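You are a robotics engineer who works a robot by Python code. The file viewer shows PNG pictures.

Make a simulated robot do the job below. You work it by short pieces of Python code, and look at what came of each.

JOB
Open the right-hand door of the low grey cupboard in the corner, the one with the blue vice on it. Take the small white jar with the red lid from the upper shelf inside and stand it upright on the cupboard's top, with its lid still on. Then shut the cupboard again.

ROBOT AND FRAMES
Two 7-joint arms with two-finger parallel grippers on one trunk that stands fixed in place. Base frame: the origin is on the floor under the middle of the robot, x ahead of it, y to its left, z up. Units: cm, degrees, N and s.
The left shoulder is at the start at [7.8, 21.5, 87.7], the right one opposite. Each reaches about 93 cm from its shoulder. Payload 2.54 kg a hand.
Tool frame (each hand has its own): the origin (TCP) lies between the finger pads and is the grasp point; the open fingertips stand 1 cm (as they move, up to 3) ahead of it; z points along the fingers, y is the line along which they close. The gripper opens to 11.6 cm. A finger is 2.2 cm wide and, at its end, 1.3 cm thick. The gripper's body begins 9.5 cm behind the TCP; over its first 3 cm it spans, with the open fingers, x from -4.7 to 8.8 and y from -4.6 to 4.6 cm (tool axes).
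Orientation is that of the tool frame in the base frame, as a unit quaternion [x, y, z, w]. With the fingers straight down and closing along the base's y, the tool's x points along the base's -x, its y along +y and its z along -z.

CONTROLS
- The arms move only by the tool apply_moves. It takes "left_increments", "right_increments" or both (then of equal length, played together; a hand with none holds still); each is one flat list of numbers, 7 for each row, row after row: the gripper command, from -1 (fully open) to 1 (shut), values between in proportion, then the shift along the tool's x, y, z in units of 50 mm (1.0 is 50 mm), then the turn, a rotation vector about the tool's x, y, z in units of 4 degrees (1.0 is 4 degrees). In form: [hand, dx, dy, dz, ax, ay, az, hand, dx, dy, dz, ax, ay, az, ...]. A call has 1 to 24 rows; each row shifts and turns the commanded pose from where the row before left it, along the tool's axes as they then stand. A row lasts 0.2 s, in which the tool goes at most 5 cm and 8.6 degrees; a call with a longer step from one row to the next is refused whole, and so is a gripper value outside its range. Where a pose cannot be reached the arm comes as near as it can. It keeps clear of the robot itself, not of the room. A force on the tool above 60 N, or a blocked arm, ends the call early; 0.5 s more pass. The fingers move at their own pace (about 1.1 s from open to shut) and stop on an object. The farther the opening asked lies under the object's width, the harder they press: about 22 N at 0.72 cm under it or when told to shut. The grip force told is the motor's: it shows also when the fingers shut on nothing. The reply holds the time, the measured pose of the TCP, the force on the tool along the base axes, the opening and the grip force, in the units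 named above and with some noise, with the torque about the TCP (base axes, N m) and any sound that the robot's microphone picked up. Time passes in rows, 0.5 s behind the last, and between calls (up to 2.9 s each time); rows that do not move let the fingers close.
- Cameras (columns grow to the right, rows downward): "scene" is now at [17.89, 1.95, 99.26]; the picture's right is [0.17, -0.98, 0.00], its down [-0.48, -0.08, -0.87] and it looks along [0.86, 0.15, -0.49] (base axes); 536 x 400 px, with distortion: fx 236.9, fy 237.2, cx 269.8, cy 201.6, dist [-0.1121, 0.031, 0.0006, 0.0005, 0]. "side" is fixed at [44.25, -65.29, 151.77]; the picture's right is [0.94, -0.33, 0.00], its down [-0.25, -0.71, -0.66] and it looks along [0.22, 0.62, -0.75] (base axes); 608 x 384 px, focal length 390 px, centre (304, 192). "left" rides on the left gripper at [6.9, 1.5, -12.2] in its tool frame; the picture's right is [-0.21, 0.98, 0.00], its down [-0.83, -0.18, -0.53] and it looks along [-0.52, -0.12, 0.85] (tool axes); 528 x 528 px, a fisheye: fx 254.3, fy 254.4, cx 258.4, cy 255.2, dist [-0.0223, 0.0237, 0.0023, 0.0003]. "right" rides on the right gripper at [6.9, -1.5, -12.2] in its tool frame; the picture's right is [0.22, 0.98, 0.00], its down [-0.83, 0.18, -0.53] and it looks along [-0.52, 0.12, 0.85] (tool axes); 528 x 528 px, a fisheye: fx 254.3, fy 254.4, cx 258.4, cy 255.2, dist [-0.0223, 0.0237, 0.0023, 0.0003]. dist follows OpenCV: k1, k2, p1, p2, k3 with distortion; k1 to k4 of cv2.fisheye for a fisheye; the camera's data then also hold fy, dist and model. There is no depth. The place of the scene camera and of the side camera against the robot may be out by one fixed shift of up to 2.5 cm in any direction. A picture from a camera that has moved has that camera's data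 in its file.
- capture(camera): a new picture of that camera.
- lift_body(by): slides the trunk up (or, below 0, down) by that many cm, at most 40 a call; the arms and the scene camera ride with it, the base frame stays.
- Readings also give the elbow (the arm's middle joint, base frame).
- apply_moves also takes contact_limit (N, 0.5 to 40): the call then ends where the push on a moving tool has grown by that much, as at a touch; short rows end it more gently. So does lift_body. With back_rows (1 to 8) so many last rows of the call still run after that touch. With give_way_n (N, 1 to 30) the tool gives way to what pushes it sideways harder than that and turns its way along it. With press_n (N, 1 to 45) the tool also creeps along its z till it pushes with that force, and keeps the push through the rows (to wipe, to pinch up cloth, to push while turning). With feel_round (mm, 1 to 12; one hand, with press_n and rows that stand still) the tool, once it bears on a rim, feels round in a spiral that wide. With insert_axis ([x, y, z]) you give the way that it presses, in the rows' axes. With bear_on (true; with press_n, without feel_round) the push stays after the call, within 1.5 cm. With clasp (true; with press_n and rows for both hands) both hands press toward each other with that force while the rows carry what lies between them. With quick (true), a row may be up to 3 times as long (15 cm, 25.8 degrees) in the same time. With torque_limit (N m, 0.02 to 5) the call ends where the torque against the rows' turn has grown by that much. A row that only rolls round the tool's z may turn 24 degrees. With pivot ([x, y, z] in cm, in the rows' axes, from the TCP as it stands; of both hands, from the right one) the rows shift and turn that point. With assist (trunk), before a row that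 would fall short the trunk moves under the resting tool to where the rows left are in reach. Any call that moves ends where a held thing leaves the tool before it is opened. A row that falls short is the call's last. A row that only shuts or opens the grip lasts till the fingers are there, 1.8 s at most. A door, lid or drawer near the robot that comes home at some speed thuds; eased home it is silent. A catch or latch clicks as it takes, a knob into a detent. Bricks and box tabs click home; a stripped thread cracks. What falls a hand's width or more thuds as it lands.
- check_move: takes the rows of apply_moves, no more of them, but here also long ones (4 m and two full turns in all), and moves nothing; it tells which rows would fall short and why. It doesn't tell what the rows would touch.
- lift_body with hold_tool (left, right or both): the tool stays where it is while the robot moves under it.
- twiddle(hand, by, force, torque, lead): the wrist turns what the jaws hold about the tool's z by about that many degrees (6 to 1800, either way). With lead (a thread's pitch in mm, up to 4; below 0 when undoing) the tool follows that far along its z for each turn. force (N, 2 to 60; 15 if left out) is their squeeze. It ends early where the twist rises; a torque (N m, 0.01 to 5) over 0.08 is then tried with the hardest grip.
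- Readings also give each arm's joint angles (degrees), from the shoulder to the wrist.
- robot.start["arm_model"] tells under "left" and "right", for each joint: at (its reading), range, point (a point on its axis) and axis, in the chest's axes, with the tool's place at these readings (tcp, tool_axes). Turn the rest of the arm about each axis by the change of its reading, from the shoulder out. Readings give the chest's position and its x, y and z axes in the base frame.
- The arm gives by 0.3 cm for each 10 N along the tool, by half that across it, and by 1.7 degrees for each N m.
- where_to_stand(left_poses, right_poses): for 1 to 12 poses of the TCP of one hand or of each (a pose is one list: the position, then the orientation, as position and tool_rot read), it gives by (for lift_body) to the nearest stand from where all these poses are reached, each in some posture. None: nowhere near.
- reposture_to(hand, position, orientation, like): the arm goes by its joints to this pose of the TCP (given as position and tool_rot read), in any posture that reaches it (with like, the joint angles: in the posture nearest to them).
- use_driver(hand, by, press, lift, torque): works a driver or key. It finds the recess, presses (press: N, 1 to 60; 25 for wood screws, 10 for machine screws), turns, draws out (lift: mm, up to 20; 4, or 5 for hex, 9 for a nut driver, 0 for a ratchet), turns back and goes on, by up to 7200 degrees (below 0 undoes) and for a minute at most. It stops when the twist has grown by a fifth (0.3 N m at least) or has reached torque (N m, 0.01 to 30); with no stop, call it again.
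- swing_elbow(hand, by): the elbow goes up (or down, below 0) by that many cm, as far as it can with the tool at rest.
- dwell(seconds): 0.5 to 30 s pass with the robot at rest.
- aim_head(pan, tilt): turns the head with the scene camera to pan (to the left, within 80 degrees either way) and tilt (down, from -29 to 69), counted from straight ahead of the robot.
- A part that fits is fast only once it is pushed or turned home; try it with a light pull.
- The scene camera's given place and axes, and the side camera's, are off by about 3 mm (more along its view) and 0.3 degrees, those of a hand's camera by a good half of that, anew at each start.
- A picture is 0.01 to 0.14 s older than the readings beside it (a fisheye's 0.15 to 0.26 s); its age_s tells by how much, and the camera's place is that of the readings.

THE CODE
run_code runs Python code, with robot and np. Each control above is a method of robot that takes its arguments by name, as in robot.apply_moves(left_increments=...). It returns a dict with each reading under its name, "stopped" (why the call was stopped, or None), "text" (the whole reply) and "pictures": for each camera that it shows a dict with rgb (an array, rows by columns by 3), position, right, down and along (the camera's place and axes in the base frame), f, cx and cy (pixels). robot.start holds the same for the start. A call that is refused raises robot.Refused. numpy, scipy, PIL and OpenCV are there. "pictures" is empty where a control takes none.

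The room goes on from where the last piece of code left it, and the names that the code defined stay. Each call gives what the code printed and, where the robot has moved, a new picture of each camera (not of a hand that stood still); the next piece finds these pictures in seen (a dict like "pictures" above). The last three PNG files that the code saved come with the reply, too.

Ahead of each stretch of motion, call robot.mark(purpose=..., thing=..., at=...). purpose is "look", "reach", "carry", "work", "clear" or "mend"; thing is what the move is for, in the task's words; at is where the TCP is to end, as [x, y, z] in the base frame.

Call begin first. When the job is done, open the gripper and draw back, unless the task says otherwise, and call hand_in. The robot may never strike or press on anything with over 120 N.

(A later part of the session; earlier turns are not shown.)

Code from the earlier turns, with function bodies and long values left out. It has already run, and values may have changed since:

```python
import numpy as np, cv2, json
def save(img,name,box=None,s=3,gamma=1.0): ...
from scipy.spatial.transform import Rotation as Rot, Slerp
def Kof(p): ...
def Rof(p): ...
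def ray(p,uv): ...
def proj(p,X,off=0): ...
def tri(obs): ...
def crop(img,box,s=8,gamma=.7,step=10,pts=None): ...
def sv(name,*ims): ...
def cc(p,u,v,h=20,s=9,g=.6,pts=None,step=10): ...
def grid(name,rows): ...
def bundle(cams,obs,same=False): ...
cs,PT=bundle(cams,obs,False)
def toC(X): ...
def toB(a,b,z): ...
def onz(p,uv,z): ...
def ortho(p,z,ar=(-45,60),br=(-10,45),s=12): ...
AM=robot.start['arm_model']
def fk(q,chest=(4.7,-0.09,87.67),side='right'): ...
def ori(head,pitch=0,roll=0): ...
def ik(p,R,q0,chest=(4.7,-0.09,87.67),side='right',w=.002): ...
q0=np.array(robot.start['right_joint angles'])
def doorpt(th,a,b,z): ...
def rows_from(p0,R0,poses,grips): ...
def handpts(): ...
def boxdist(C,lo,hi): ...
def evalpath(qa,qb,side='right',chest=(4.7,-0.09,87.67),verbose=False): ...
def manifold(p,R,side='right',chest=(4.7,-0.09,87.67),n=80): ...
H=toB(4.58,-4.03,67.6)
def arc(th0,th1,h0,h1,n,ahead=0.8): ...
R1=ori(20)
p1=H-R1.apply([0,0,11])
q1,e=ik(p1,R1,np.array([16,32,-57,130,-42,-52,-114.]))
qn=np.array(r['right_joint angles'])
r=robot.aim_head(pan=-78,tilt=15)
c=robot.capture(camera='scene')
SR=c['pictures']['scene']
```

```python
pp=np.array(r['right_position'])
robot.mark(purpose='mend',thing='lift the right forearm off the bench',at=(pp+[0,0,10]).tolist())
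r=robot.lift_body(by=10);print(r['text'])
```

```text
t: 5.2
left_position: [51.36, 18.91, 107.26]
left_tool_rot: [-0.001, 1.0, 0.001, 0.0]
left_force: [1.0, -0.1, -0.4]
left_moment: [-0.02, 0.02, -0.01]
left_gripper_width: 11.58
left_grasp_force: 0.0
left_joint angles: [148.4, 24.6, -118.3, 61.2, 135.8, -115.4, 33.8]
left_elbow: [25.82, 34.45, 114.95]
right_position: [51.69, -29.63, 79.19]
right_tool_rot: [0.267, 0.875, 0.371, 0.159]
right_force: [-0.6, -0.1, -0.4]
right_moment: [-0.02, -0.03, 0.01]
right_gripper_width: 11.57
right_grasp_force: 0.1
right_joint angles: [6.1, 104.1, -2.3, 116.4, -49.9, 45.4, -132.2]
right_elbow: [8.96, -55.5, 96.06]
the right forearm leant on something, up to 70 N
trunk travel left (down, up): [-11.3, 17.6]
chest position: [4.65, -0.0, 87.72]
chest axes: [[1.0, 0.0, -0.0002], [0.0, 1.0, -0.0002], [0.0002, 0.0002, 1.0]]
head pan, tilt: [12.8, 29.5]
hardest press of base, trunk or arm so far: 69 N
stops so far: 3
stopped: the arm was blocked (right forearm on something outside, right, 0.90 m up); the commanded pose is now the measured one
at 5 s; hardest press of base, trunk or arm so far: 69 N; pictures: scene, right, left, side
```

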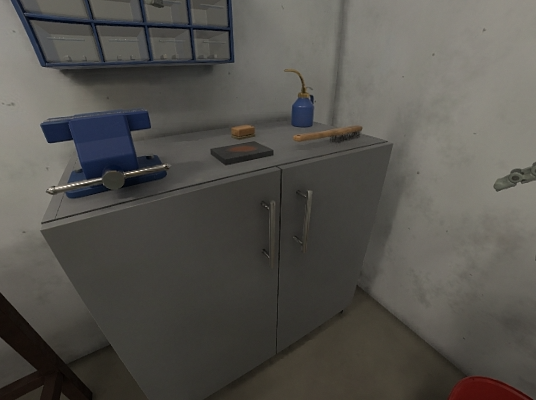

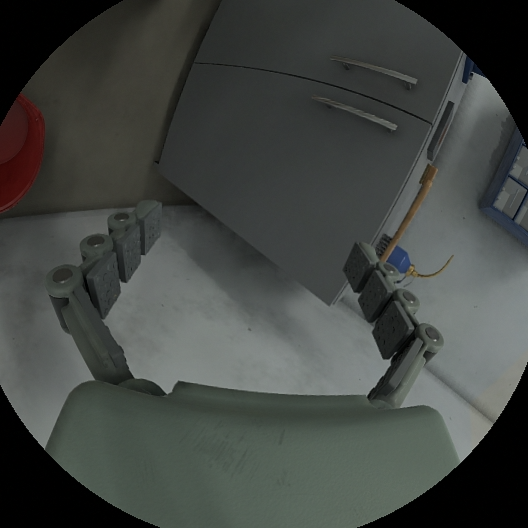

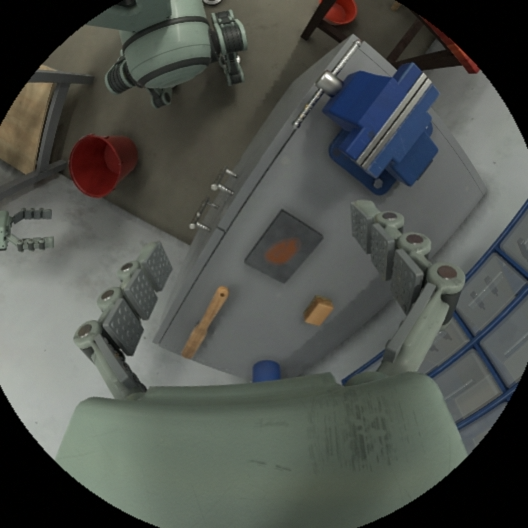

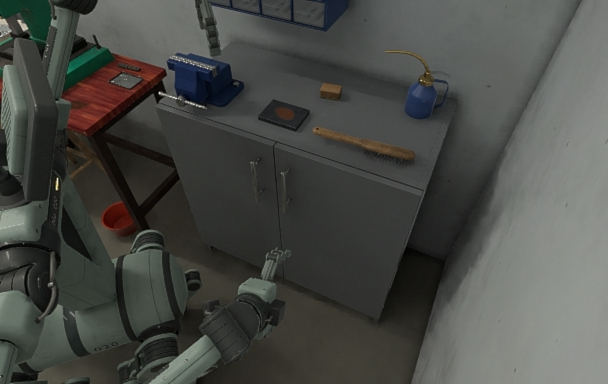

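```python
robot.mark(purpose='mend',thing='lift the right forearm off the bench',at=r['right_position'])
r=robot.swing_elbow(hand='right',by=7);print(r['text'])
```

```text
t: 6.4
left_position: [51.35, 18.89, 107.24]
left_tool_rot: [-0.001, 1.0, 0.001, 0.0]
left_force: [0.2, -0.7, 0.0]
left_moment: [-0.02, 0.0, 0.0]
left_gripper_width: 11.58
left_grasp_force: 0.1
left_joint angles: [148.3, 24.7, -118.3, 61.4, 135.8, -115.2, 33.8]
left_elbow: [25.82, 34.45, 114.95]
right_position: [51.68, -29.65, 79.19]
right_tool_rot: [0.267, 0.874, 0.372, 0.16]
right_force: [-0.1, -0.4, -0.5]
right_moment: [-0.03, -0.01, 0.01]
right_gripper_width: 11.57
right_grasp_force: 0.0
right_joint angles: [2.8, 117.1, -7.8, 116.4, -30.1, 36.6, -147.9]
right_elbow: [9.04, -52.55, 103.58]
trunk travel left (down, up): [-11.3, 17.6]
chest position: [4.81, -0.05, 87.75]
chest axes: [[1.0, 0.0, -0.0001], [0.0, 1.0, 0.0], [0.0001, 0.0, 1.0]]
head pan, tilt: [12.8, 29.5]
hardest press of base, trunk or arm so far: 69 N
stops so far: 3
at 6 s; hardest press of base, trunk or arm so far: 69 N; pictures: scene, side
```

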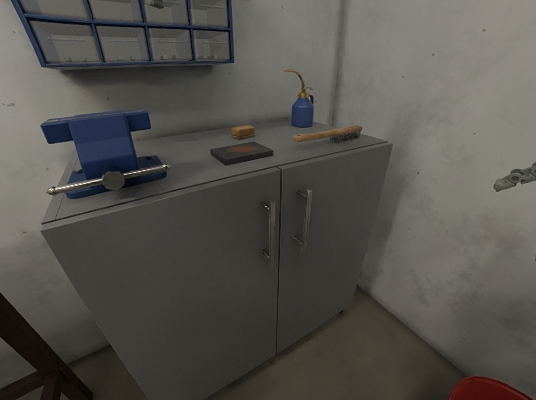

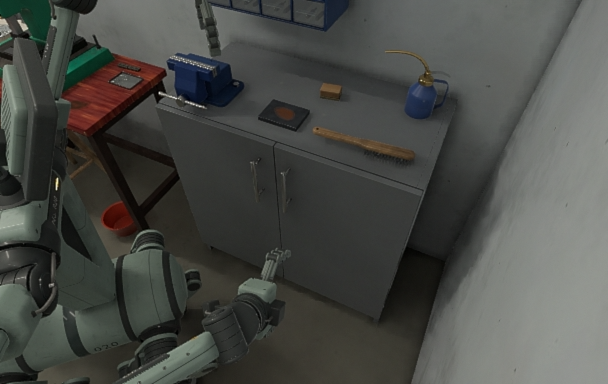

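```python
robot.mark(purpose='look',thing='bench beside the right elbow',at=r['right_position'])
r=robot.aim_head(pan=-80,tilt=20);print(r['text'])
c=robot.capture(camera='scene');SR=c['pictures']['scene'];save(SR['rgb'],'a.png',s=2.5,gamma=.7)
print({k:v for k,v in SR.items() if k!='rgb'})
```

```text
t: 8.5
left_position: [51.35, 18.9, 107.22]
left_tool_rot: [-0.001, 1.0, 0.001, 0.0]
left_force: [-0.9, 0.1, -0.8]
left_moment: [0.01, 0.02, -0.02]
left_gripper_width: 11.58
left_grasp_force: 0.0
left_joint angles: [148.3, 24.8, -118.3, 61.5, 135.8, -115.2, 33.9]
left_elbow: [25.79, 34.4, 115.23]
right_position: [51.68, -29.64, 79.19]
right_tool_rot: [0.267, 0.874, 0.372, 0.16]
right_force: [0.3, -0.3, 0.2]
right_moment: [-0.02, 0.01, -0.01]
right_gripper_width: 11.57
right_grasp_force: 0.0
right_joint angles: [2.8, 117.0, -7.8, 116.4, -30.2, 36.6, -147.8]
right_elbow: [9.04, -52.55, 103.58]
trunk travel left (down, up): [-11.3, 17.6]
chest position: [4.81, -0.05, 87.75]
chest axes: [[1.0, 0.0, 0.0], [0.0, 1.0, 0.0], [0.0, 0.0, 1.0]]
head pan, tilt: [-80.0, 19.9]
hardest press of base, trunk or arm so far: 69 N
stops so far: 3
{'position': array([  8.83, -11.49, 101.15]), 'right': array([-0.98, -0.17,  0.  ]), 'down': array([-0.06,  0.34, -0.94]), 'along': array([ 0.16, -0.93, -0.34]), 'f': 236.9, 'cx': 269.8, 'cy': 201.6, 'fy': 237.2, 'dist': array([-0.11,  0.03,  0.  ,  0.  ,  0.  ]), 'model': 'radial', 'age_s': 0.053}
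at 8 s; hardest press of base, trunk or arm so far: 69 N; pictures: scene, side, a.png
```

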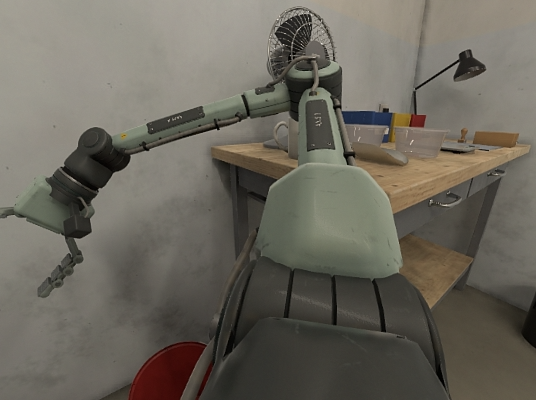

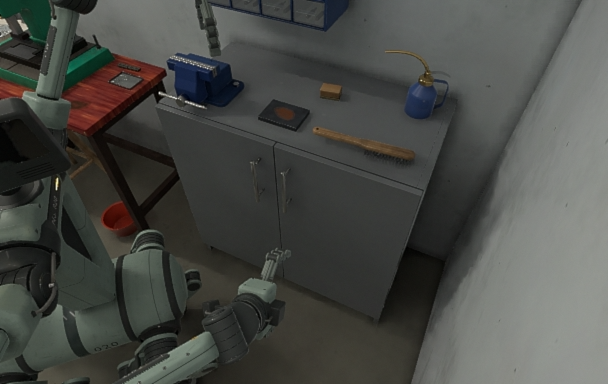

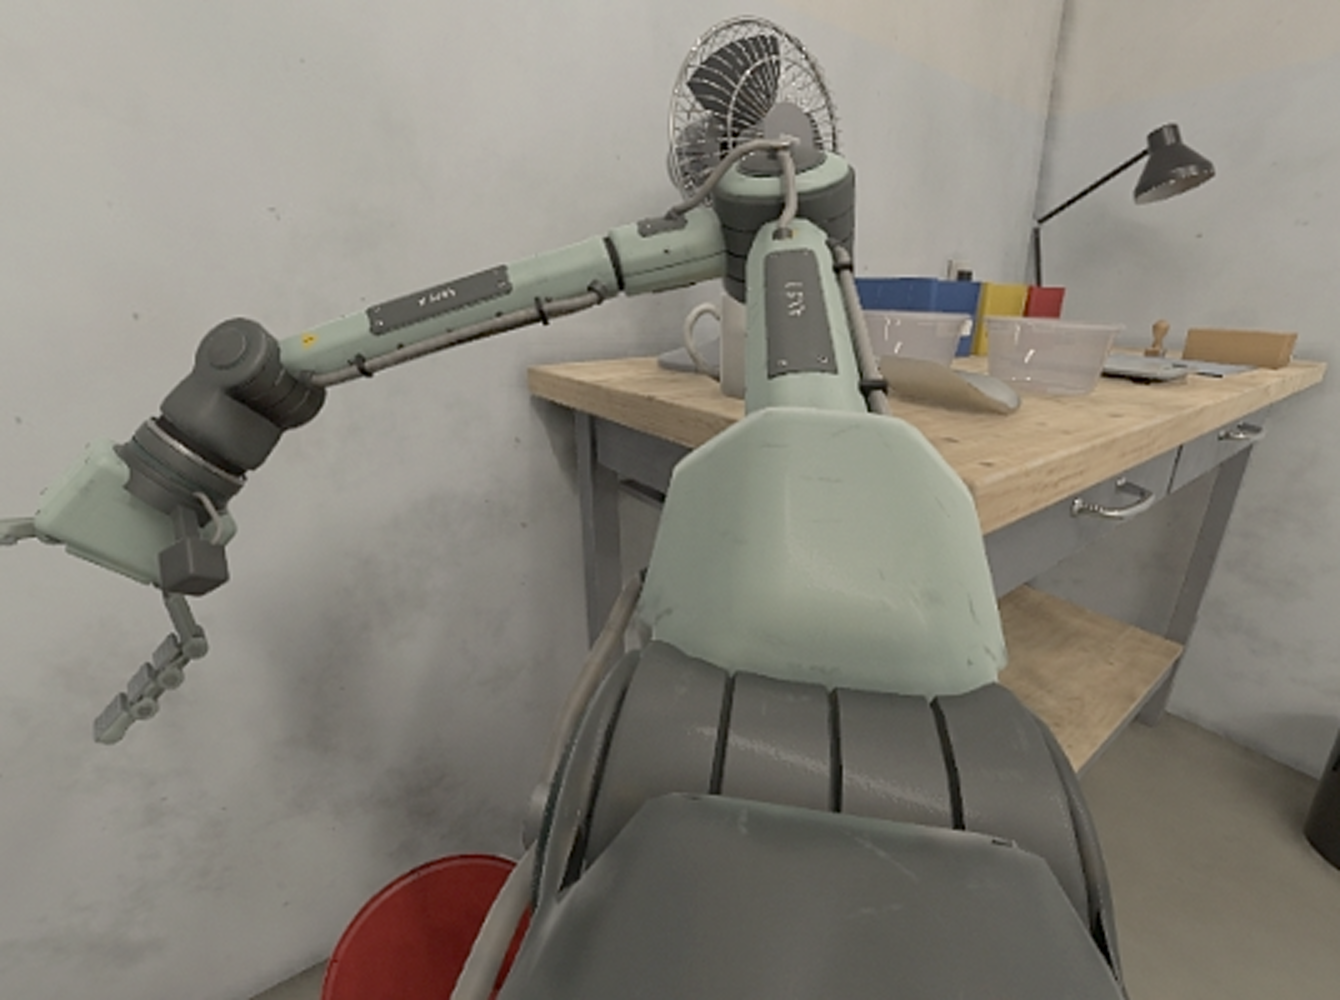

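```python
SH=np.array([-0.43,-0.76,-1.35])
def fixS(p): p=dict(p);p['position']=p['position']+SH;return p
SRf=fixS(SR)
for zt in(89,90,91):
    print(zt)
    for n,uv in [('back corner',(211.5,147)),('side edge',(280,168)),('front edge near',(392,193)),('front edge far',(529,146)),('mug base',(293,158.5)),('fan base',(270,148)),('tub',(418,157)),('sheet',(403,165))]:
        X=onz(SRf,uv,zt);print('  ',n,X,toC(X))
sv('a.png',crop(SR['rgb'],(200,0,420,230),s=5))
# body of the robot
sv('b.png',crop(seen['side']['rgb'],(0,180,300,384),s=4,step=20))
```

```text
89
   back corner [ 46.08 -97.77  89.  ] [ 64.76 -86.54  89.  ]
   side edge [ 15.16 -63.39  89.  ] [ 18.59 -84.09  89.  ]
   front edge near [ -4.22 -48.7   89.  ] [ -5.5  -87.41  89.  ]
   front edge far [-106.5  -150.94   89.  ] [  -5.53 -232.03   89.  ]
   mug base [ 13.37 -76.42  89.  ] [ 26.54 -94.58  89.  ]
   fan base [ 23.42 -97.52  89.  ] [  48.56 -102.39   89.  ]
   tub [-24.25 -89.19  89.  ] [   8.96 -130.21   89.  ]
   sheet [-14.41 -73.74  89.  ] [   5.   -112.32   89.  ]
90
   back corner [ 42.59 -89.85  90.  ] [ 56.7  -83.41  90.  ]
   side edge [ 14.54 -58.66  90.  ] [ 14.8  -81.19  90.  ]
   front edge near [ -3.05 -45.33  90.  ] [ -7.06 -84.2   90.  ]
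   front edge far [ -95.86 -138.09   90.  ] [  -7.09 -215.43   90.  ]
   mug base [ 12.91 -70.48  90.  ] [ 22.01 -90.7   90.  ]
   fan base [ 22.03 -89.63  90.  ] [ 42.   -97.79  90.  ]
   tub [-21.23 -82.06  90.  ] [   6.06 -123.03   90.  ]
   sheet [-12.3  -68.04  90.  ] [   2.46 -106.8    90.  ]
91
   back corner [ 39.1  -81.93  91.  ] [ 48.63 -80.28  91.  ]
   side edge [ 13.91 -53.92  91.  ] [ 11.01 -78.28  91.  ]
   front edge near [ -1.88 -41.95  91.  ] [ -8.62 -80.99  91.  ]
   front edge far [ -85.22 -125.25   91.  ] [  -8.65 -198.82   91.  ]
   mug base [ 12.45 -64.54  91.  ] [ 17.49 -86.83  91.  ]
   fan base [ 20.64 -81.73  91.  ] [ 35.43 -93.19  91.  ]
   tub [-18.21 -74.94  91.  ] [   3.16 -115.86   91.  ]
   sheet [-10.19 -62.35  91.  ] [  -0.07 -101.28   91.  ]
at 8 s; hardest press of base, trunk or arm so far: 69 N; pictures: a.png, b.png
```

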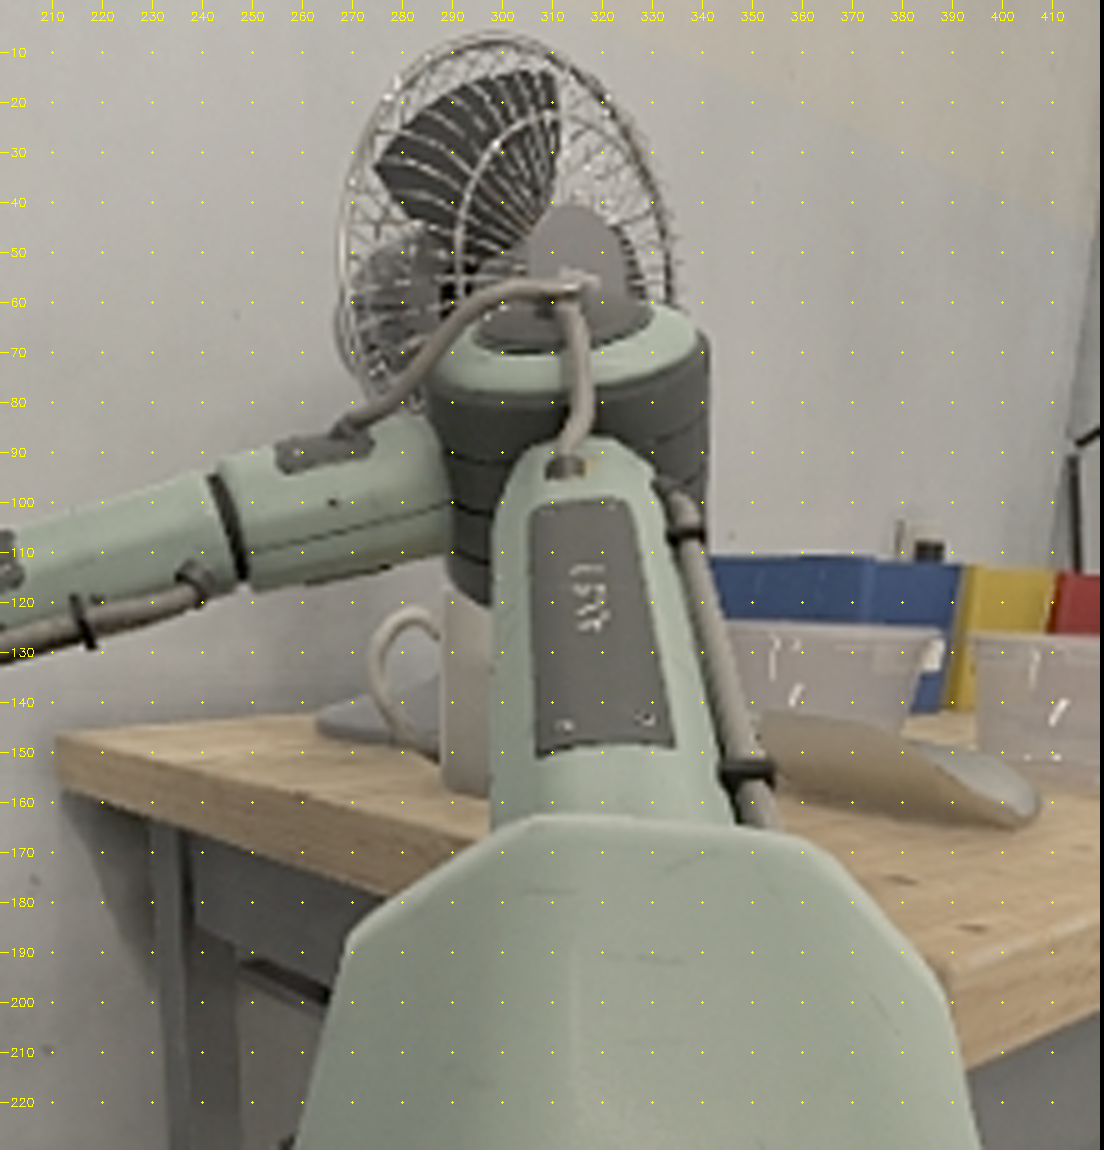

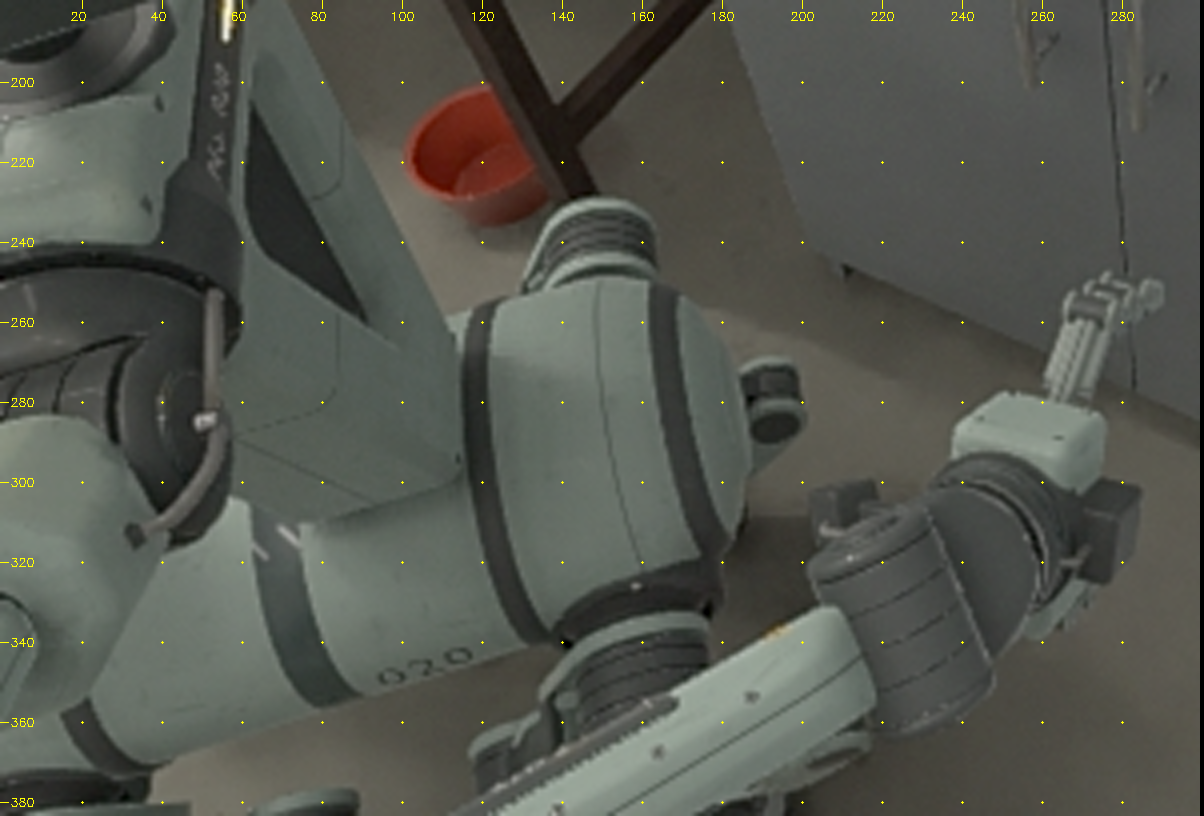

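```python
def armpts(J):
    return np.concatenate([np.linspace(J[1],J[3],8),np.linspace(J[3],J[5],8)])
def benchcl(J):
    C=toC(armpts(J))
    return min(boxdist(C,(-8,-220,85),(58,-81.5,90.3)).min(),boxdist(C,(-3,-220,0),(58,-85,90)).min())
def track(q,poses,ch,side='right'):
    # damped least-squares tracking, as a stand-in for the robot's own solver
    lo,hi=np.array(AM[side]['range']).T;out=[]
    for p,R in poses:
        for it in range(12):
            t,M,J=fk(q,ch,side);e=np.r_[(p-t)/100,0.3*(R*Rot.from_matrix(M).inv()).as_rotvec()]
            if np.linalg.norm(e)<3e-4:break
            Jm=np.zeros((6,7))
            for i in range(7):
                d=q.copy();d[i]+=.01;t2,M2,_=fk(d,ch,side)
                W=M2@M.T;w=np.array([W[2,1]-W[1,2],W[0,2]-W[2,0],W[1,0]-W[0,1]])/2
                Jm[:,i]=np.r_[(t2-t)/100,.3*w]/np.radians(.01)
            for k in range(2):
                dq=np.degrees(Jm.T@np.linalg.solve(Jm@Jm.T+4e-4*np.eye(6),e))
                bad=((q>=hi)&(dq>0))|((q<=lo)&(dq<0))
                if not bad.any():break
                Jm[:,bad]=0
            q=np.clip(q+dq,lo,hi)
        out.append((q.copy(),np.linalg.norm(e)*100))
    return out
def arc2(th0,th1,h0,h1,n,pitch=0,roll=0,ahead=0.8,z=67.6):
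    out=[]
    for t in np.linspace(0,1,n+1)[1:]:
        R=ori(h0+(h1-h0)*t,pitch,roll);out.append((doorpt(th0+(th1-th0)*t,4.58,-4.03,z)-R.apply([0,0,ahead]),R))
    return out
import time
t0=time.time()
for cz in(87.7,97.7):
 for pitch,roll in((0,0),(0,180)):
  for j3 in(-20,-35,-50):
    ch=(4.8,-0.05,cz);R1=ori(22,pitch,roll)
    q,e=ik(H-R1.apply([0,0,11]),R1,np.array([-j3*.8-25,-j3*.9-12,j3,125,-30,-35,-130+roll],float),ch)
    poses=[(H-R1.apply([0,0,s]),R1) for s in(8,5,3,.8)]+arc2(0,72,22,68,20,pitch,roll)
    o=track(q,poses,ch);Q=np.array([x[0] for x in o])
    print(cz,pitch,roll,q.round(0),'bench',round(min(benchcl(fk(x,ch)[2]) for x in Q),1),'err',round(max(x[1] for x in o),2),'end',Q[-1].round(0),'maxstep',np.abs(np.diff(Q,axis=0)).max().round(0),'J7min',Q[:,6].min().round(0))
print(time.time()-t0)
```

```text
87.7 0 0 [  -4.   18.  -36.  131.  -28.  -34. -143.] bench 3.0 err 0.02 end [  36.   62.  -38.   59.  -18.   80. -100.] maxstep 10.0 J7min -144.0
87.7 0 0 [  -0.   22.  -40.  131.  -33.  -37. -135.] bench 2.8 err 0.02 end [ 34.  61. -34.  59. -21.  81. -99.] maxstep 10.0 J7min -136.0
87.7 0 0 [   6.   28.  -46.  131.  -38.  -42. -125.] bench 2.8 err 0.02 end [ 32.  59. -28.  59. -25.  82. -97.] maxstep 10.0 J7min -126.0
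87.7 0 180 [ -4.  18. -36. 131. -28. -34.  37.] bench 3.0 err 0.02 end [ 36.  62. -38.  59. -18.  80.  80.] maxstep 10.0 J7min 36.0
87.7 0 180 [ -0.  22. -40. 131. -33. -37.  45.] bench 2.8 err 0.02 end [ 34.  61. -34.  59. -21.  81.  81.] maxstep 10.0 J7min 44.0
87.7 0 180 [  6.  28. -46. 131. -38. -42.  55.] bench 2.8 err 0.02 end [ 32.  59. -28.  59. -25.  82.  83.] maxstep 10.0 J7min 54.0
97.7 0 0 [ -14.   11.  -29.  118.  -41.  -13. -137.] bench 5.1 err 0.02 end [  35.   50.  -35.   41.  -27.   89. -109.] maxstep 13.0 J7min -137.0
97.7 0 0 [ -13.   13.  -31.  118.  -46.  -15. -131.] bench 5.2 err 0.02 end [  34.   49.  -31.   41.  -30.   90. -108.] maxstep 13.0 J7min -131.0
97.7 0 0 [  -7.   22.  -39.  118.  -59.  -24. -111.] bench 6.1 err 0.02 end [  32.   46.  -21.   41.  -38.   91. -105.] maxstep 13.0 J7min -113.0
97.7 0 180 [-14.  11. -29. 118. -41. -13.  43.] bench 5.1 err 0.02 end [ 35.  50. -35.  41. -27.  89.  71.] maxstep 13.0 J7min 43.0
97.7 0 180 [-13.  13. -31. 118. -46. -15.  49.] bench 5.2 err 0.02 end [ 34.  49. -31.  41. -30.  90.  72.] maxstep 13.0 J7min 49.0
97.7 0 180 [ -7.  22. -39. 118. -59. -24.  69.] bench 6.1 err 0.02 end [ 32.  46. -21.  41. -38.  91.  75.] maxstep 13.0 J7min 67.0
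1.0969576835632324
at 8 s; hardest press of base, trunk or arm so far: 69 N; pictures: none, as the robot has not moved
```

```python
from scipy.interpolate import PchipInterpolator as PC
def arc3(ths,hf,pitch=0,ahead=0.8,z=67.6):
    out=[]
    for th in ths:
        R=ori(float(hf(th)),pitch);out.append((doorpt(th,4.58,-4.03,z)-R.apply([0,0,ahead]),R))
    return out
def worst(J):
    s,e,w=J[1],J[3],J[5];u=(w-s)/np.linalg.norm(w-s);o=[]
    for an in range(0,360,10):
        K=J.copy();K[3]=s+Rot.from_rotvec(u*np.radians(an)).apply(e-s);o.append(benchcl(K))
    return min(o)
for cz in(82,87.7,93,98):
 for hs in([45,68,85,85,80],[55,78,90,88,80],[40,68,85,85,78]):
  for like in([10,15,-25,125,-30,0,-120],[20,40,-50,125,-25,-20,-105],[35,52,-65,125,-30,-25,-90]):
    ch=(4.8,-0.05,cz);hf=PC([0,20,40,55,72],hs);R1=ori(hs[0])
    q,e=ik(H-R1.apply([0,0,10]),R1,np.array(like,float),ch)
    poses=[(H-R1.apply([0,0,s]),R1) for s in(8,5,3,.8)]+arc3(np.linspace(0,72,25)[1:],hf)
    o=track(q,poses,ch);Q=np.array([q]+[x[0] for x in o]);b=[benchcl(fk(x,ch)[2]) for x in Q]
    print(cz,hs[0],q.round(0),'bench',round(b[0],1),round(min(b[4:]),1),np.argmin(b[4:]),'worst',round(min(worst(fk(x,ch)[2]) for x in Q[4:]),1),'err',round(max(x[1] for x in o),2),'end',Q[-1].round(0),'step',np.abs(np.diff(Q,axis=0)).max().round(0),'J7',Q[:,6].min().round(0),'J6',Q[:,5].max().round(0))
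```

```text
82 45 [  29.   54.  -49.  128.   -2.  -17. -122.] bench 14.4 11.2 16 worst 10.1 err 0.01 end [  71.   61.  -85.   46.    0.   96. -105.] step 7.0 J7 -126.0 J6 96.0
82 45 [  35.   56.  -56.  128.  -14.  -18. -108.] bench 14.5 11.3 16 worst 10.1 err 0.01 end [  64.   61.  -70.   46.   -8.   96. -101.] step 7.0 J7 -112.0 J6 96.0
82 45 [ 43.  59. -65. 128. -26. -19. -92.] bench 14.8 11.3 16 worst 10.3 err 0.01 end [ 56.  59. -54.  46. -17.  97. -97.] step 7.0 J7 -97.0 J6 97.0
82 55 [  42.   60.  -60.  120.  -14.    1. -102.] bench 14.1 13.0 16 worst 11.7 err 0.01 end [  63.   60.  -68.   46.   -9.   96. -100.] step 7.0 J7 -102.0 J6 96.0
82 55 [ 42.  60. -60. 120. -18.   1. -97.] bench 14.1 12.9 16 worst 11.7 err 0.01 end [ 61.  60. -63.  46. -12.  96. -99.] step 8.0 J7 -100.0 J6 96.0
82 55 [ 42.  60. -60. 120. -28.   1. -88.] bench 14.1 13.0 16 worst 11.7 err 0.01 end [ 56.  59. -54.  46. -17.  97. -97.] step 8.0 J7 -97.0 J6 97.0
82 40 [  23.   48.  -44.  132.   -4.  -25. -127.] bench 15.3 10.8 16 worst 10.0 err 0.02 end [  74.   63.  -91.   50.    4.   92. -106.] step 8.0 J7 -131.0 J6 92.0
82 40 [  31.   52.  -54.  132.  -15.  -27. -111.] bench 15.3 11.4 16 worst 10.2 err 0.0 end [  64.   63.  -73.   50.   -5.   92. -102.] step 8.0 J7 -116.0 J6 92.0
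82 40 [ 42.  56. -66. 132. -25. -29. -96.] bench 15.8 11.2 16 worst 10.2 err 0.01 end [ 56.  61. -55.  50. -15.  93. -97.] step 9.0 J7 -101.0 J6 93.0
87.7 45 [  20.   50.  -47.  123.  -14.  -11. -119.] bench 13.7 11.4 16 worst 10.4 err 0.01 end [  58.   55.  -67.   38.  -11.   99. -106.] step 7.0 J7 -121.0 J6 99.0
87.7 45 [  23.   51.  -50.  123.  -25.  -12. -106.] bench 13.8 12.3 15 worst 10.4 err 0.02 end [  54.   54.  -56.   38.  -18.  100. -103.] step 7.0 J7 -109.0 J6 100.0
87.7 45 [ 29.  54. -58. 123. -39. -14. -89.] bench 14.1 12.5 15 worst 10.5 err 0.02 end [  50.   52.  -42.   38.  -27.  101. -100.] step 8.0 J7 -100.0 J6 101.0
87.7 55 [  29.   55.  -52.  115.  -22.    5. -102.] bench 14.0 14.1 16 worst 12.1 err 0.01 end [  55.   54.  -57.   38.  -17.  100. -104.] step 7.0 J7 -104.0 J6 100.0
87.7 55 [  29.   54.  -52.  115.  -23.    6. -102.] bench 14.0 14.1 16 worst 12.1 err 0.01 end [  54.   54.  -56.   38.  -18.  100. -103.] step 7.0 J7 -103.0 J6 100.0
87.7 55 [ 28.  54. -51. 115. -30.   6. -95.] bench 14.0 14.2 16 worst 12.1 err 0.01 end [  52.   53.  -50.   38.  -22.  100. -102.] step 8.0 J7 -102.0 J6 100.0
87.7 40 [  15.   45.  -43.  126.  -14.  -18. -124.] bench 14.1 11.0 16 worst 10.4 err 0.01 end [  59.   58.  -71.   42.   -6.   95. -107.] step 7.0 J7 -127.0 J6 95.0
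87.7 40 [  20.   49.  -50.  126.  -27.  -20. -108.] bench 14.3 12.3 15 worst 10.5 err 0.01 end [  53.   57.  -57.   42.  -15.   96. -104.] step 8.0 J7 -112.0 J6 96.0
87.7 40 [ 31.  53. -62. 126. -39. -24. -90.] bench 15.0 12.5 15 worst 10.4 err 0.02 end [ 47.  54. -41.  42. -27.  98. -99.] step 9.0 J7 -99.0 J6 98.0
93 45 [  12.   45.  -43.  117.  -23.   -4. -117.] bench 13.4 12.0 15 worst 11.2 err 0.02 end [  54.   47.  -57.   24.  -21.  106. -110.] step 10.0 J7 -117.0 J6 106.0
93 45 [  13.   45.  -44.  117.  -31.   -4. -109.] bench 13.4 12.8 15 worst 11.2 err 0.02 end [  53.   46.  -51.   24.  -26.  106. -109.] step 10.0 J7 -109.0 J6 106.0
93 45 [ 14.  46. -46. 117. -44.  -5. -95.] bench 13.5 13.6 9 worst 11.3 err 0.02 end [  51.   45.  -41.   24.  -34.  107. -107.] step 10.0 J7 -107.0 J6 107.0
93 55 [  20.   49.  -46.  109.  -28.   11. -105.] bench 14.1 14.5 16 worst 13.1 err 0.02 end [  53.   46.  -51.   24.  -25.  106. -109.] step 9.0 J7 -109.0 J6 106.0
93 55 [  20.   49.  -47.  109.  -25.   11. -108.] bench 14.1 14.2 16 worst 13.2 err 0.02 end [  54.   47.  -54.   24.  -23.  106. -109.] step 9.0 J7 -109.0 J6 106.0
93 55 [  20.   48.  -45.  109.  -29.   11. -104.] bench 14.1 14.6 16 worst 13.1 err 0.02 end [  53.   46.  -51.   24.  -26.  106. -109.] step 9.0 J7 -109.0 J6 106.0
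93 40 [   8.   40.  -41.  119.  -23.  -10. -122.] bench 13.6 11.7 15 worst 11.1 err 0.02 end [  52.   50.  -59.   31.  -16.  101. -110.] step 7.0 J7 -123.0 J6 101.0
93 40 [  10.   43.  -44.  119.  -35.  -12. -108.] bench 13.6 12.9 15 worst 11.2 err 0.03 end [  50.   49.  -49.   31.  -24.  102. -108.] step 7.0 J7 -110.0 J6 102.0
93 40 [ 19.  48. -56. 119. -53. -18. -85.] bench 14.2 14.1 9 worst 11.1 err 0.03 end [  46.   46.  -32.   31.  -37.  104. -104.] step 10.0 J7 -104.0 J6 104.0
98 45 [   6.   39.  -39.  110.  -29.    3. -117.] bench 13.6 13.1 15 worst 12.3 err 1.01 end [  54.   39.  -52.   10.  -29.  112. -116.] step 19.0 J7 -117.0 J6 113.0
98 45 [   6.   39.  -38.  110.  -32.    3. -115.] bench 13.6 13.3 15 worst 12.3 err 1.01 end [  54.   39.  -50.   10.  -31.  112. -116.] step 19.0 J7 -117.0 J6 114.0
98 45 [ 37.  52. -80. 110. -88. -25. -41.] bench 14.2 16.7 8 worst 12.2 err 1.03 end [  61.   40. -118.   10. -149. -111.   58.] step 19.0 J7 -47.0 J6 -19.0
98 55 [  13.   43.  -41.  102.  -31.   17. -109.] bench 14.6 15.3 15 worst 14.6 err 0.99 end [  55.   39.  -50.    9.  -31.  112. -116.] step 17.0 J7 -118.0 J6 114.0
98 55 [  15.   44.  -43.  102.  -25.   17. -114.] bench 14.6 15.0 15 worst 14.5 err 1.0 end [  55.   39.  -54.    9.  -27.  112. -116.] step 17.0 J7 -118.0 J6 114.0
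98 55 [  14.   43.  -43.  102.  -28.   17. -112.] bench 14.6 15.1 15 worst 14.5 err 1.0 end [  55.   39.  -53.    9.  -29.  112. -116.] step 17.0 J7 -118.0 J6 114.0
98 40 [   2.   35.  -37.  112.  -30.   -2. -121.] bench 13.7 12.9 15 worst 12.3 err 0.44 end [  55.   38.  -54.    7.  -27.  112. -117.] step 13.0 J7 -121.0 J6 112.0
98 40 [   2.   35.  -37.  112.  -37.   -3. -114.] bench 13.6 13.4 15 worst 12.4 err 0.44 end [  55.   38.  -49.    7.  -32.  112. -117.] step 13.0 J7 -117.0 J6 112.0
98 40 [ 25.  48. -68. 112. -77. -24. -59.] bench 14.6 16.1 8 worst 12.4 err 0.44 end [  59.   39. -113.    7. -151. -112.   59.] step 27.0 J7 -66.0 J6 -12.0
at 8 s; hardest press of base, trunk or arm so far: 69 N; pictures: none, as the robot has not moved
```

```python
qn=np.array(r['right_joint angles'])
MUG=np.array([22,-95.])
def pathcl(qs,ch):
    b=99;m=99
    for qa,qb in zip(qs[:-1],qs[1:]):
        for t in np.linspace(0,1,31):
            J=fk(qa+(qb-qa)*t,ch)[2];b=min(b,benchcl(J));m=min(m,boxdist(toC(armpts(J)),(17,-100,90),(30,-86,103)).min())
    return round(b,1),round(m,1)
for up in(16.5,):
    ch=(4.8,-0.05,87.75+up)
    R1=ori(55);p1=H-R1.apply([0,0,10])+[0,0,up]
    for q in manifold(p1,R1,chest=ch,n=120):
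        if q[4]<60 and q[6]<0: print(q.round(0),fk(q,ch)[2][3],pathcl([qn,q],ch),{k:float(v) for k,v in evalpath(qn,q,chest=ch).items()})
    qf,e=ik(p1,R1,np.array([29,54,-52,115,-25,6,-100.]),ch);print(qf,e,pathcl([qn,qf],ch))
    for via in([70,72,-80,115,-40,10,-105],[80,70,-90,115,-40,10,-105],[60,72,-70,115,-30,15,-115],[60,65,-75,115,-30,12,-110]):
        via=np.array(via,float);print(via,fk(via,ch)[0],pathcl([qn,via],ch),pathcl([via,qf],ch),{k:float(v) for k,v in evalpath(qn,via,chest=ch).items()},{k:float(v) for k,v in evalpath(via,qf,chest=ch).items()})
```

```text
[ 104.   45. -147.  115.  -81.  -48.  -14.] [ 32.99 -45.46 108.99] (np.float64(9.9), np.float64(7.4)) {'dev': 12.5, 'cl': 5.9, 'wall': 24.3, 'len': 46.0, 'sink': 1.8, 'rot': 124.0}
[  76.   59. -109.  115.  -94.  -25.  -15.] [ 26.71 -50.56  98.81] (np.float64(9.2), np.float64(7.4)) {'dev': 12.4, 'cl': 6.3, 'wall': 24.4, 'len': 44.0, 'sink': 1.3, 'rot': 121.0}
[  56.   60.  -85.  115. -106.  -15.  -10.] [ 23.73 -50.95  93.72] (np.float64(7.5), np.float64(7.5)) {'dev': 12.2, 'cl': 6.3, 'wall': 25.1, 'len': 43.0, 'sink': 1.6, 'rot': 119.0}
[  41.   58.  -67.  115.   52.    8. -172.] [ 21.49 -50.39  89.77] (np.float64(5.7), np.float64(7.5)) {'dev': 4.0, 'cl': 6.3, 'wall': 28.7, 'len': 29.0, 'sink': 0.0, 'rot': 111.0}
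[  37.   57.  -62.  115.   36.    6. -158.] [ 20.82 -50.07  88.57] (np.float64(5.2), np.float64(7.5)) {'dev': 4.0, 'cl': 6.3, 'wall': 28.7, 'len': 29.0, 'sink': 0.0, 'rot': 110.0}
[  33.   56.  -57.  115.   11.    5. -134.] [ 20.15 -49.67  87.36] (np.float64(4.7), np.float64(7.6)) {'dev': 4.4, 'cl': 6.3, 'wall': 28.7, 'len': 30.0, 'sink': 0.0, 'rot': 107.0}
[  30.   55.  -54.  115.  -13.    5. -111.] [ 19.6  -49.28  86.35] (np.float64(4.3), np.float64(7.6)) {'dev': 5.2, 'cl': 6.3, 'wall': 28.8, 'len': 31.0, 'sink': 0.0, 'rot': 106.0}
[ 27.  53. -49. 115. -37.   6. -89.] [ 18.97 -48.77  85.2 ] (np.float64(3.9), np.float64(7.6)) {'dev': 6.3, 'cl': 6.3, 'wall': 28.8, 'len': 32.0, 'sink': 0.2, 'rot': 105.0}
[ 18.  47. -36. 115. -72.  14. -59.] [ 16.87 -46.39  81.24] (np.float64(2.7), np.float64(7.6)) {'dev': 7.5, 'cl': 6.3, 'wall': 28.9, 'len': 33.0, 'sink': 1.2, 'rot': 105.0}
[  6.  28. -15. 115. -92.  36. -52.] [ 13.05 -37.31  73.38] (np.float64(1.4), np.float64(7.7)) {'dev': 6.6, 'cl': 6.3, 'wall': 29.0, 'len': 32.0, 'sink': 1.3, 'rot': 102.0}
[   8.  -21.   20.  115. -117.   85.  -66.] [14.46 -9.5  72.01] (np.float64(1.4), np.float64(7.7)) {'dev': 2.0, 'cl': 6.3, 'wall': 29.2, 'len': 28.0, 'sink': 0.0, 'rot': 106.0}
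[  28.75   54.32  -51.63  115.22  -24.99    5.64 -100.05] 1.081055213725907e-05 (np.float64(4.1), np.float64(7.6))
[  70.   72.  -80.  115.  -40.   10. -105.] [ 60.27 -14.53  92.25] (np.float64(10.7), np.float64(7.4)) (np.float64(10.5), np.float64(11.8)) {'dev': 4.8, 'cl': 12.1, 'wall': 28.0, 'len': 24.0, 'sink': 0.3, 'rot': 65.0} {'dev': 1.0, 'cl': 6.3, 'wall': 33.4, 'len': 13.0, 'sink': 0.0, 'rot': 46.0}
[  80.   70.  -90.  115.  -40.   10. -105.] [ 60.   -12.55  92.38] (np.float64(11.3), np.float64(7.3)) (np.float64(10.5), np.float64(13.2)) {'dev': 4.8, 'cl': 11.2, 'wall': 28.0, 'len': 27.0, 'sink': 0.3, 'rot': 63.0} {'dev': 1.6, 'cl': 6.0, 'wall': 33.9, 'len': 13.0, 'sink': 0.0, 'rot': 48.0}
[  60.   72.  -70.  115.  -30.   15. -115.] [ 58.54 -13.81  92.19] (np.float64(9.8), np.float64(7.4)) (np.float64(9.6), np.float64(11.3)) {'dev': 3.7, 'cl': 12.8, 'wall': 28.5, 'len': 22.0, 'sink': 0.1, 'rot': 66.0} {'dev': 0.7, 'cl': 6.3, 'wall': 33.3, 'len': 12.0, 'sink': 0.0, 'rot': 43.0}
[  60.   65.  -75.  115.  -30.   12. -110.] [57.15 -7.83 88.78] (np.float64(8.8), np.float64(7.4)) (np.float64(10.5), np.float64(14.8)) {'dev': 4.8, 'cl': 8.4, 'wall': 28.5, 'len': 29.0, 'sink': 0.0, 'rot': 75.0} {'dev': 1.0, 'cl': 6.2, 'wall': 34.9, 'len': 6.0, 'sink': 0.0, 'rot': 34.0}
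at 8 s; hardest press of base, trunk or arm so far: 69 N; pictures: none, as the robot has not moved
```

```python
pp=np.array(r['right_position'])
robot.mark(purpose='mend',thing='get the right elbow over the bench edge',at=(pp+[0,0,16.5]).tolist())
r=robot.lift_body(by=16.5);print(r['text'])
SR2=fixS(robot.capture(camera='scene')['pictures']['scene']);save(SR2['rgb'],'a.png',s=2.5,gamma=.7)
```

```text
t: 11.0
left_position: [51.55, 18.91, 123.59]
left_tool_rot: [-0.001, 1.0, 0.001, 0.0]
left_force: [0.3, 0.2, 0.5]
left_moment: [0.0, -0.05, 0.01]
left_gripper_width: 11.58
left_grasp_force: 0.0
left_joint angles: [148.3, 24.8, -118.2, 61.4, 135.7, -115.2, 33.9]
left_elbow: [25.54, 34.41, 131.58]
right_position: [51.7, -29.63, 95.76]
right_tool_rot: [0.268, 0.875, 0.372, 0.159]
right_force: [-0.1, 0.6, -0.5]
right_moment: [0.03, 0.02, -0.04]
right_gripper_width: 11.57
right_grasp_force: 0.0
right_joint angles: [2.6, 117.3, -7.8, 116.4, -29.8, 36.6, -148.1]
right_elbow: [9.0, -52.5, 119.98]
trunk travel left (down, up): [-27.8, 1.1]
chest position: [4.76, 0.0, 104.18]
chest axes: [[1.0, 0.0, 0.0], [0.0, 1.0, 0.0], [0.0, 0.0, 1.0]]
head pan, tilt: [-80.0, 19.9]
hardest press of base, trunk or arm so far: 69 N
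stops so far: 3
at 11 s; hardest press of base, trunk or arm so far: 69 N; pictures: scene, right, left, side, a.png
```

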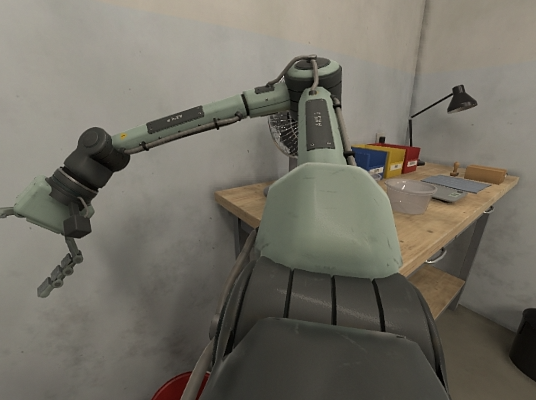

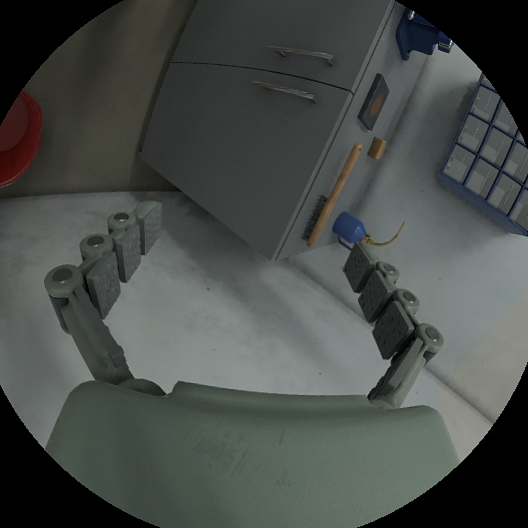

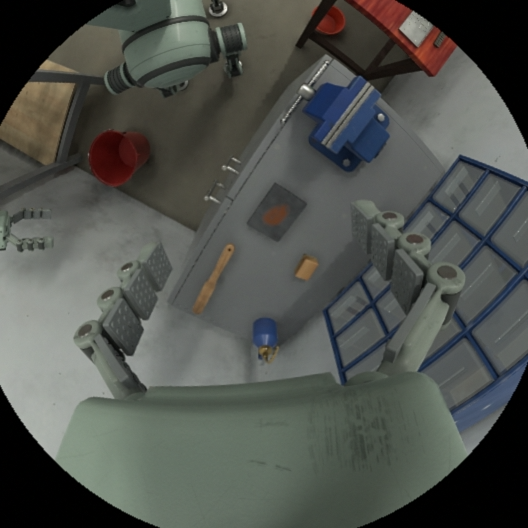

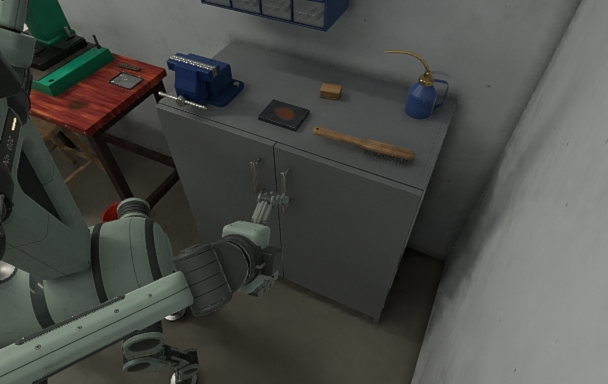

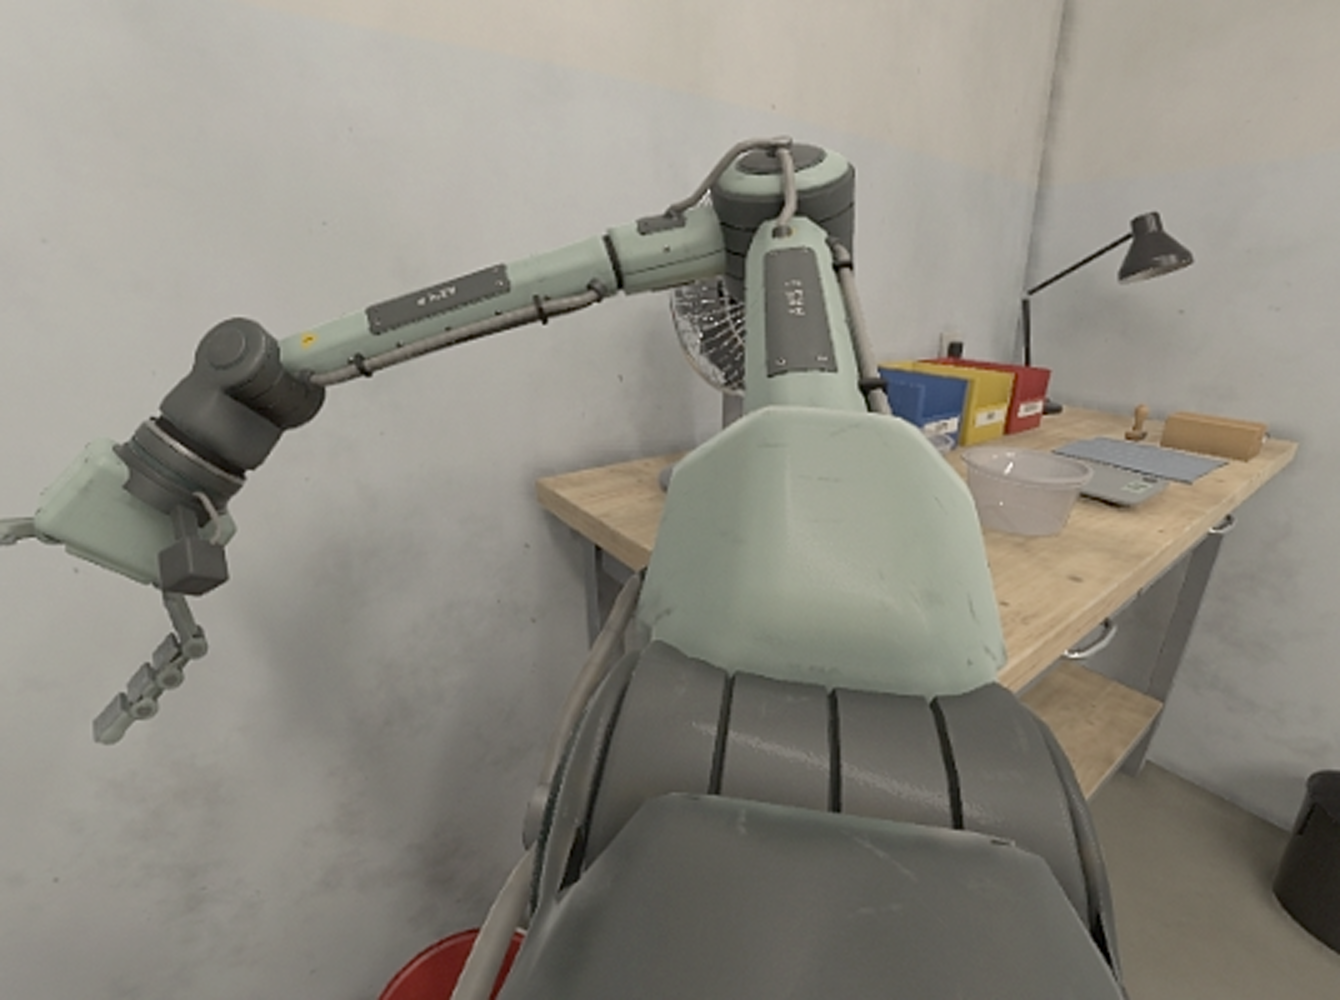

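```python
P2=dict(seen)
X,e=tri([(SRf,(211,147)),(SR2,(214.2,192.8))]);print(toC(X),e)
X,e=tri([(SRf,(530,146)),(SR2,(519,177))]);print(toC(X),e)
print(toC(onz(SR2,(260,220),90)),toC(onz(SR2,(402,264),90)))
qn=np.array(r['right_joint angles']);ch=tuple(r['chest position'])
R1=ori(55);p1=H-R1.apply([0,0,10])+[0,0,16.5]
qf,e=ik(p1,R1,np.array([29,54,-52,115,-25,6,-100.]),ch)
for via in([80,70,-90,115,-40,10,-105],[90,72,-100,115,-35,15,-110],[88,70,-100,112,-30,15,-110],[95,72,-105,112,-30,15,-115]):
    via=np.array(via,float);print(via,fk(via,ch)[0],toC(fk(via,ch)[2][3]),pathcl([qn,via],ch),pathcl([via,qf],ch),{k:float(v) for k,v in evalpath(qn,via,chest=ch).items()},{k:float(v) for k,v in evalpath(via,qf,chest=ch).items()})
```

```text
[ 56.02 -82.91  90.1 ] [array([-0.1, -0. ]), array([ 0.1, -0. ])]
[  -6.29 -228.49   89.25] [array([0.2, 0. ]), array([-0.2, -0. ])]
[ 26.65 -83.78  90.  ] [ -6.52 -94.9   90.  ]
[  80.   70.  -90.  115.  -40.   10. -105.] [ 59.96 -12.5   92.31] [ 16.15 -72.83 101.77] (np.float64(11.3), np.float64(7.4)) (np.float64(10.5), np.float64(13.2)) {'dev': 4.9, 'cl': 11.2, 'wall': 28.1, 'len': 27.0, 'sink': 0.4, 'rot': 63.0} {'dev': 1.6, 'cl': 6.0, 'wall': 33.9, 'len': 12.0, 'sink': 0.0, 'rot': 48.0}
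[  90.   72. -100.  115.  -35.   15. -110.] [ 58.59 -13.75  91.69] [ 15.81 -73.84 103.83] (np.float64(12.1), np.float64(7.4)) (np.float64(10.5), np.float64(12.2)) {'dev': 4.3, 'cl': 12.3, 'wall': 28.3, 'len': 25.0, 'sink': 0.0, 'rot': 61.0} {'dev': 2.1, 'cl': 6.0, 'wall': 33.2, 'len': 13.0, 'sink': 0.0, 'rot': 51.0}
[  88.   70. -100.  112.  -30.   15. -110.] [ 59.85 -13.79  90.09] [ 16.27 -72.73 103.34] (np.float64(11.8), np.float64(7.4)) (np.float64(10.5), np.float64(13.3)) {'dev': 5.0, 'cl': 10.9, 'wall': 27.6, 'len': 27.0, 'sink': 0.0, 'rot': 66.0} {'dev': 1.7, 'cl': 5.9, 'wall': 32.3, 'len': 12.0, 'sink': 0.0, 'rot': 46.0}
[  95.   72. -105.  112.  -30.   15. -115.] [ 60.6  -16.02  91.99] [ 15.79 -73.88 104.76] (np.float64(12.4), np.float64(7.4)) (np.float64(10.5), np.float64(12.3)) {'dev': 4.9, 'cl': 12.6, 'wall': 27.4, 'len': 25.0, 'sink': 0.0, 'rot': 60.0} {'dev': 1.8, 'cl': 5.9, 'wall': 31.3, 'len': 15.0, 'sink': -0.0, 'rot': 53.0}
at 11 s; hardest press of base, trunk or arm so far: 69 N; pictures: none, as the robot has not moved
```

```python
via=np.array([88,70,-100,114,-32,13,-110.]);pv,Mv,_=fk(via,ch)
robot.mark(purpose='reach',thing='handle of the right-hand cupboard door',at=H.tolist())
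r=robot.reposture_to(hand='right',position=pv.tolist(),orientation=Rot.from_matrix(Mv).as_quat().tolist(),like=via.tolist())
print(r['text'])
```

```text
t: 14.6
left_position: [51.54, 18.91, 123.63]
left_tool_rot: [-0.001, 1.0, 0.001, 0.0]
left_force: [0.3, -0.1, -0.9]
left_moment: [-0.01, 0.0, -0.02]
left_gripper_width: 11.58
left_grasp_force: 0.1
left_joint angles: [148.3, 24.7, -118.2, 61.3, 135.7, -115.3, 33.8]
left_elbow: [25.56, 34.17, 131.32]
right_position: [59.16, -12.91, 90.42]
right_tool_rot: [0.512, 0.613, 0.597, -0.068]
right_force: [0.8, 0.6, 0.2]
right_moment: [0.03, 0.02, -0.02]
right_gripper_width: 11.57
right_grasp_force: 0.1
right_joint angles: [85.1, 70.2, -96.6, 114.1, -36.4, 13.5, -106.0]
right_elbow: [21.48, -54.01, 102.57]
trunk travel left (down, up): [-27.8, 1.1]
chest position: [4.76, 0.0, 104.16]
chest axes: [[1.0, 0.0, 0.0], [0.0, 1.0, 0.0], [0.0, 0.0, 1.0]]
head pan, tilt: [-80.0, 19.9]
hardest press of base, trunk or arm so far: 69 N
stops so far: 3
at 15 s; hardest press of base, trunk or arm so far: 69 N; pictures: scene, right, side
```

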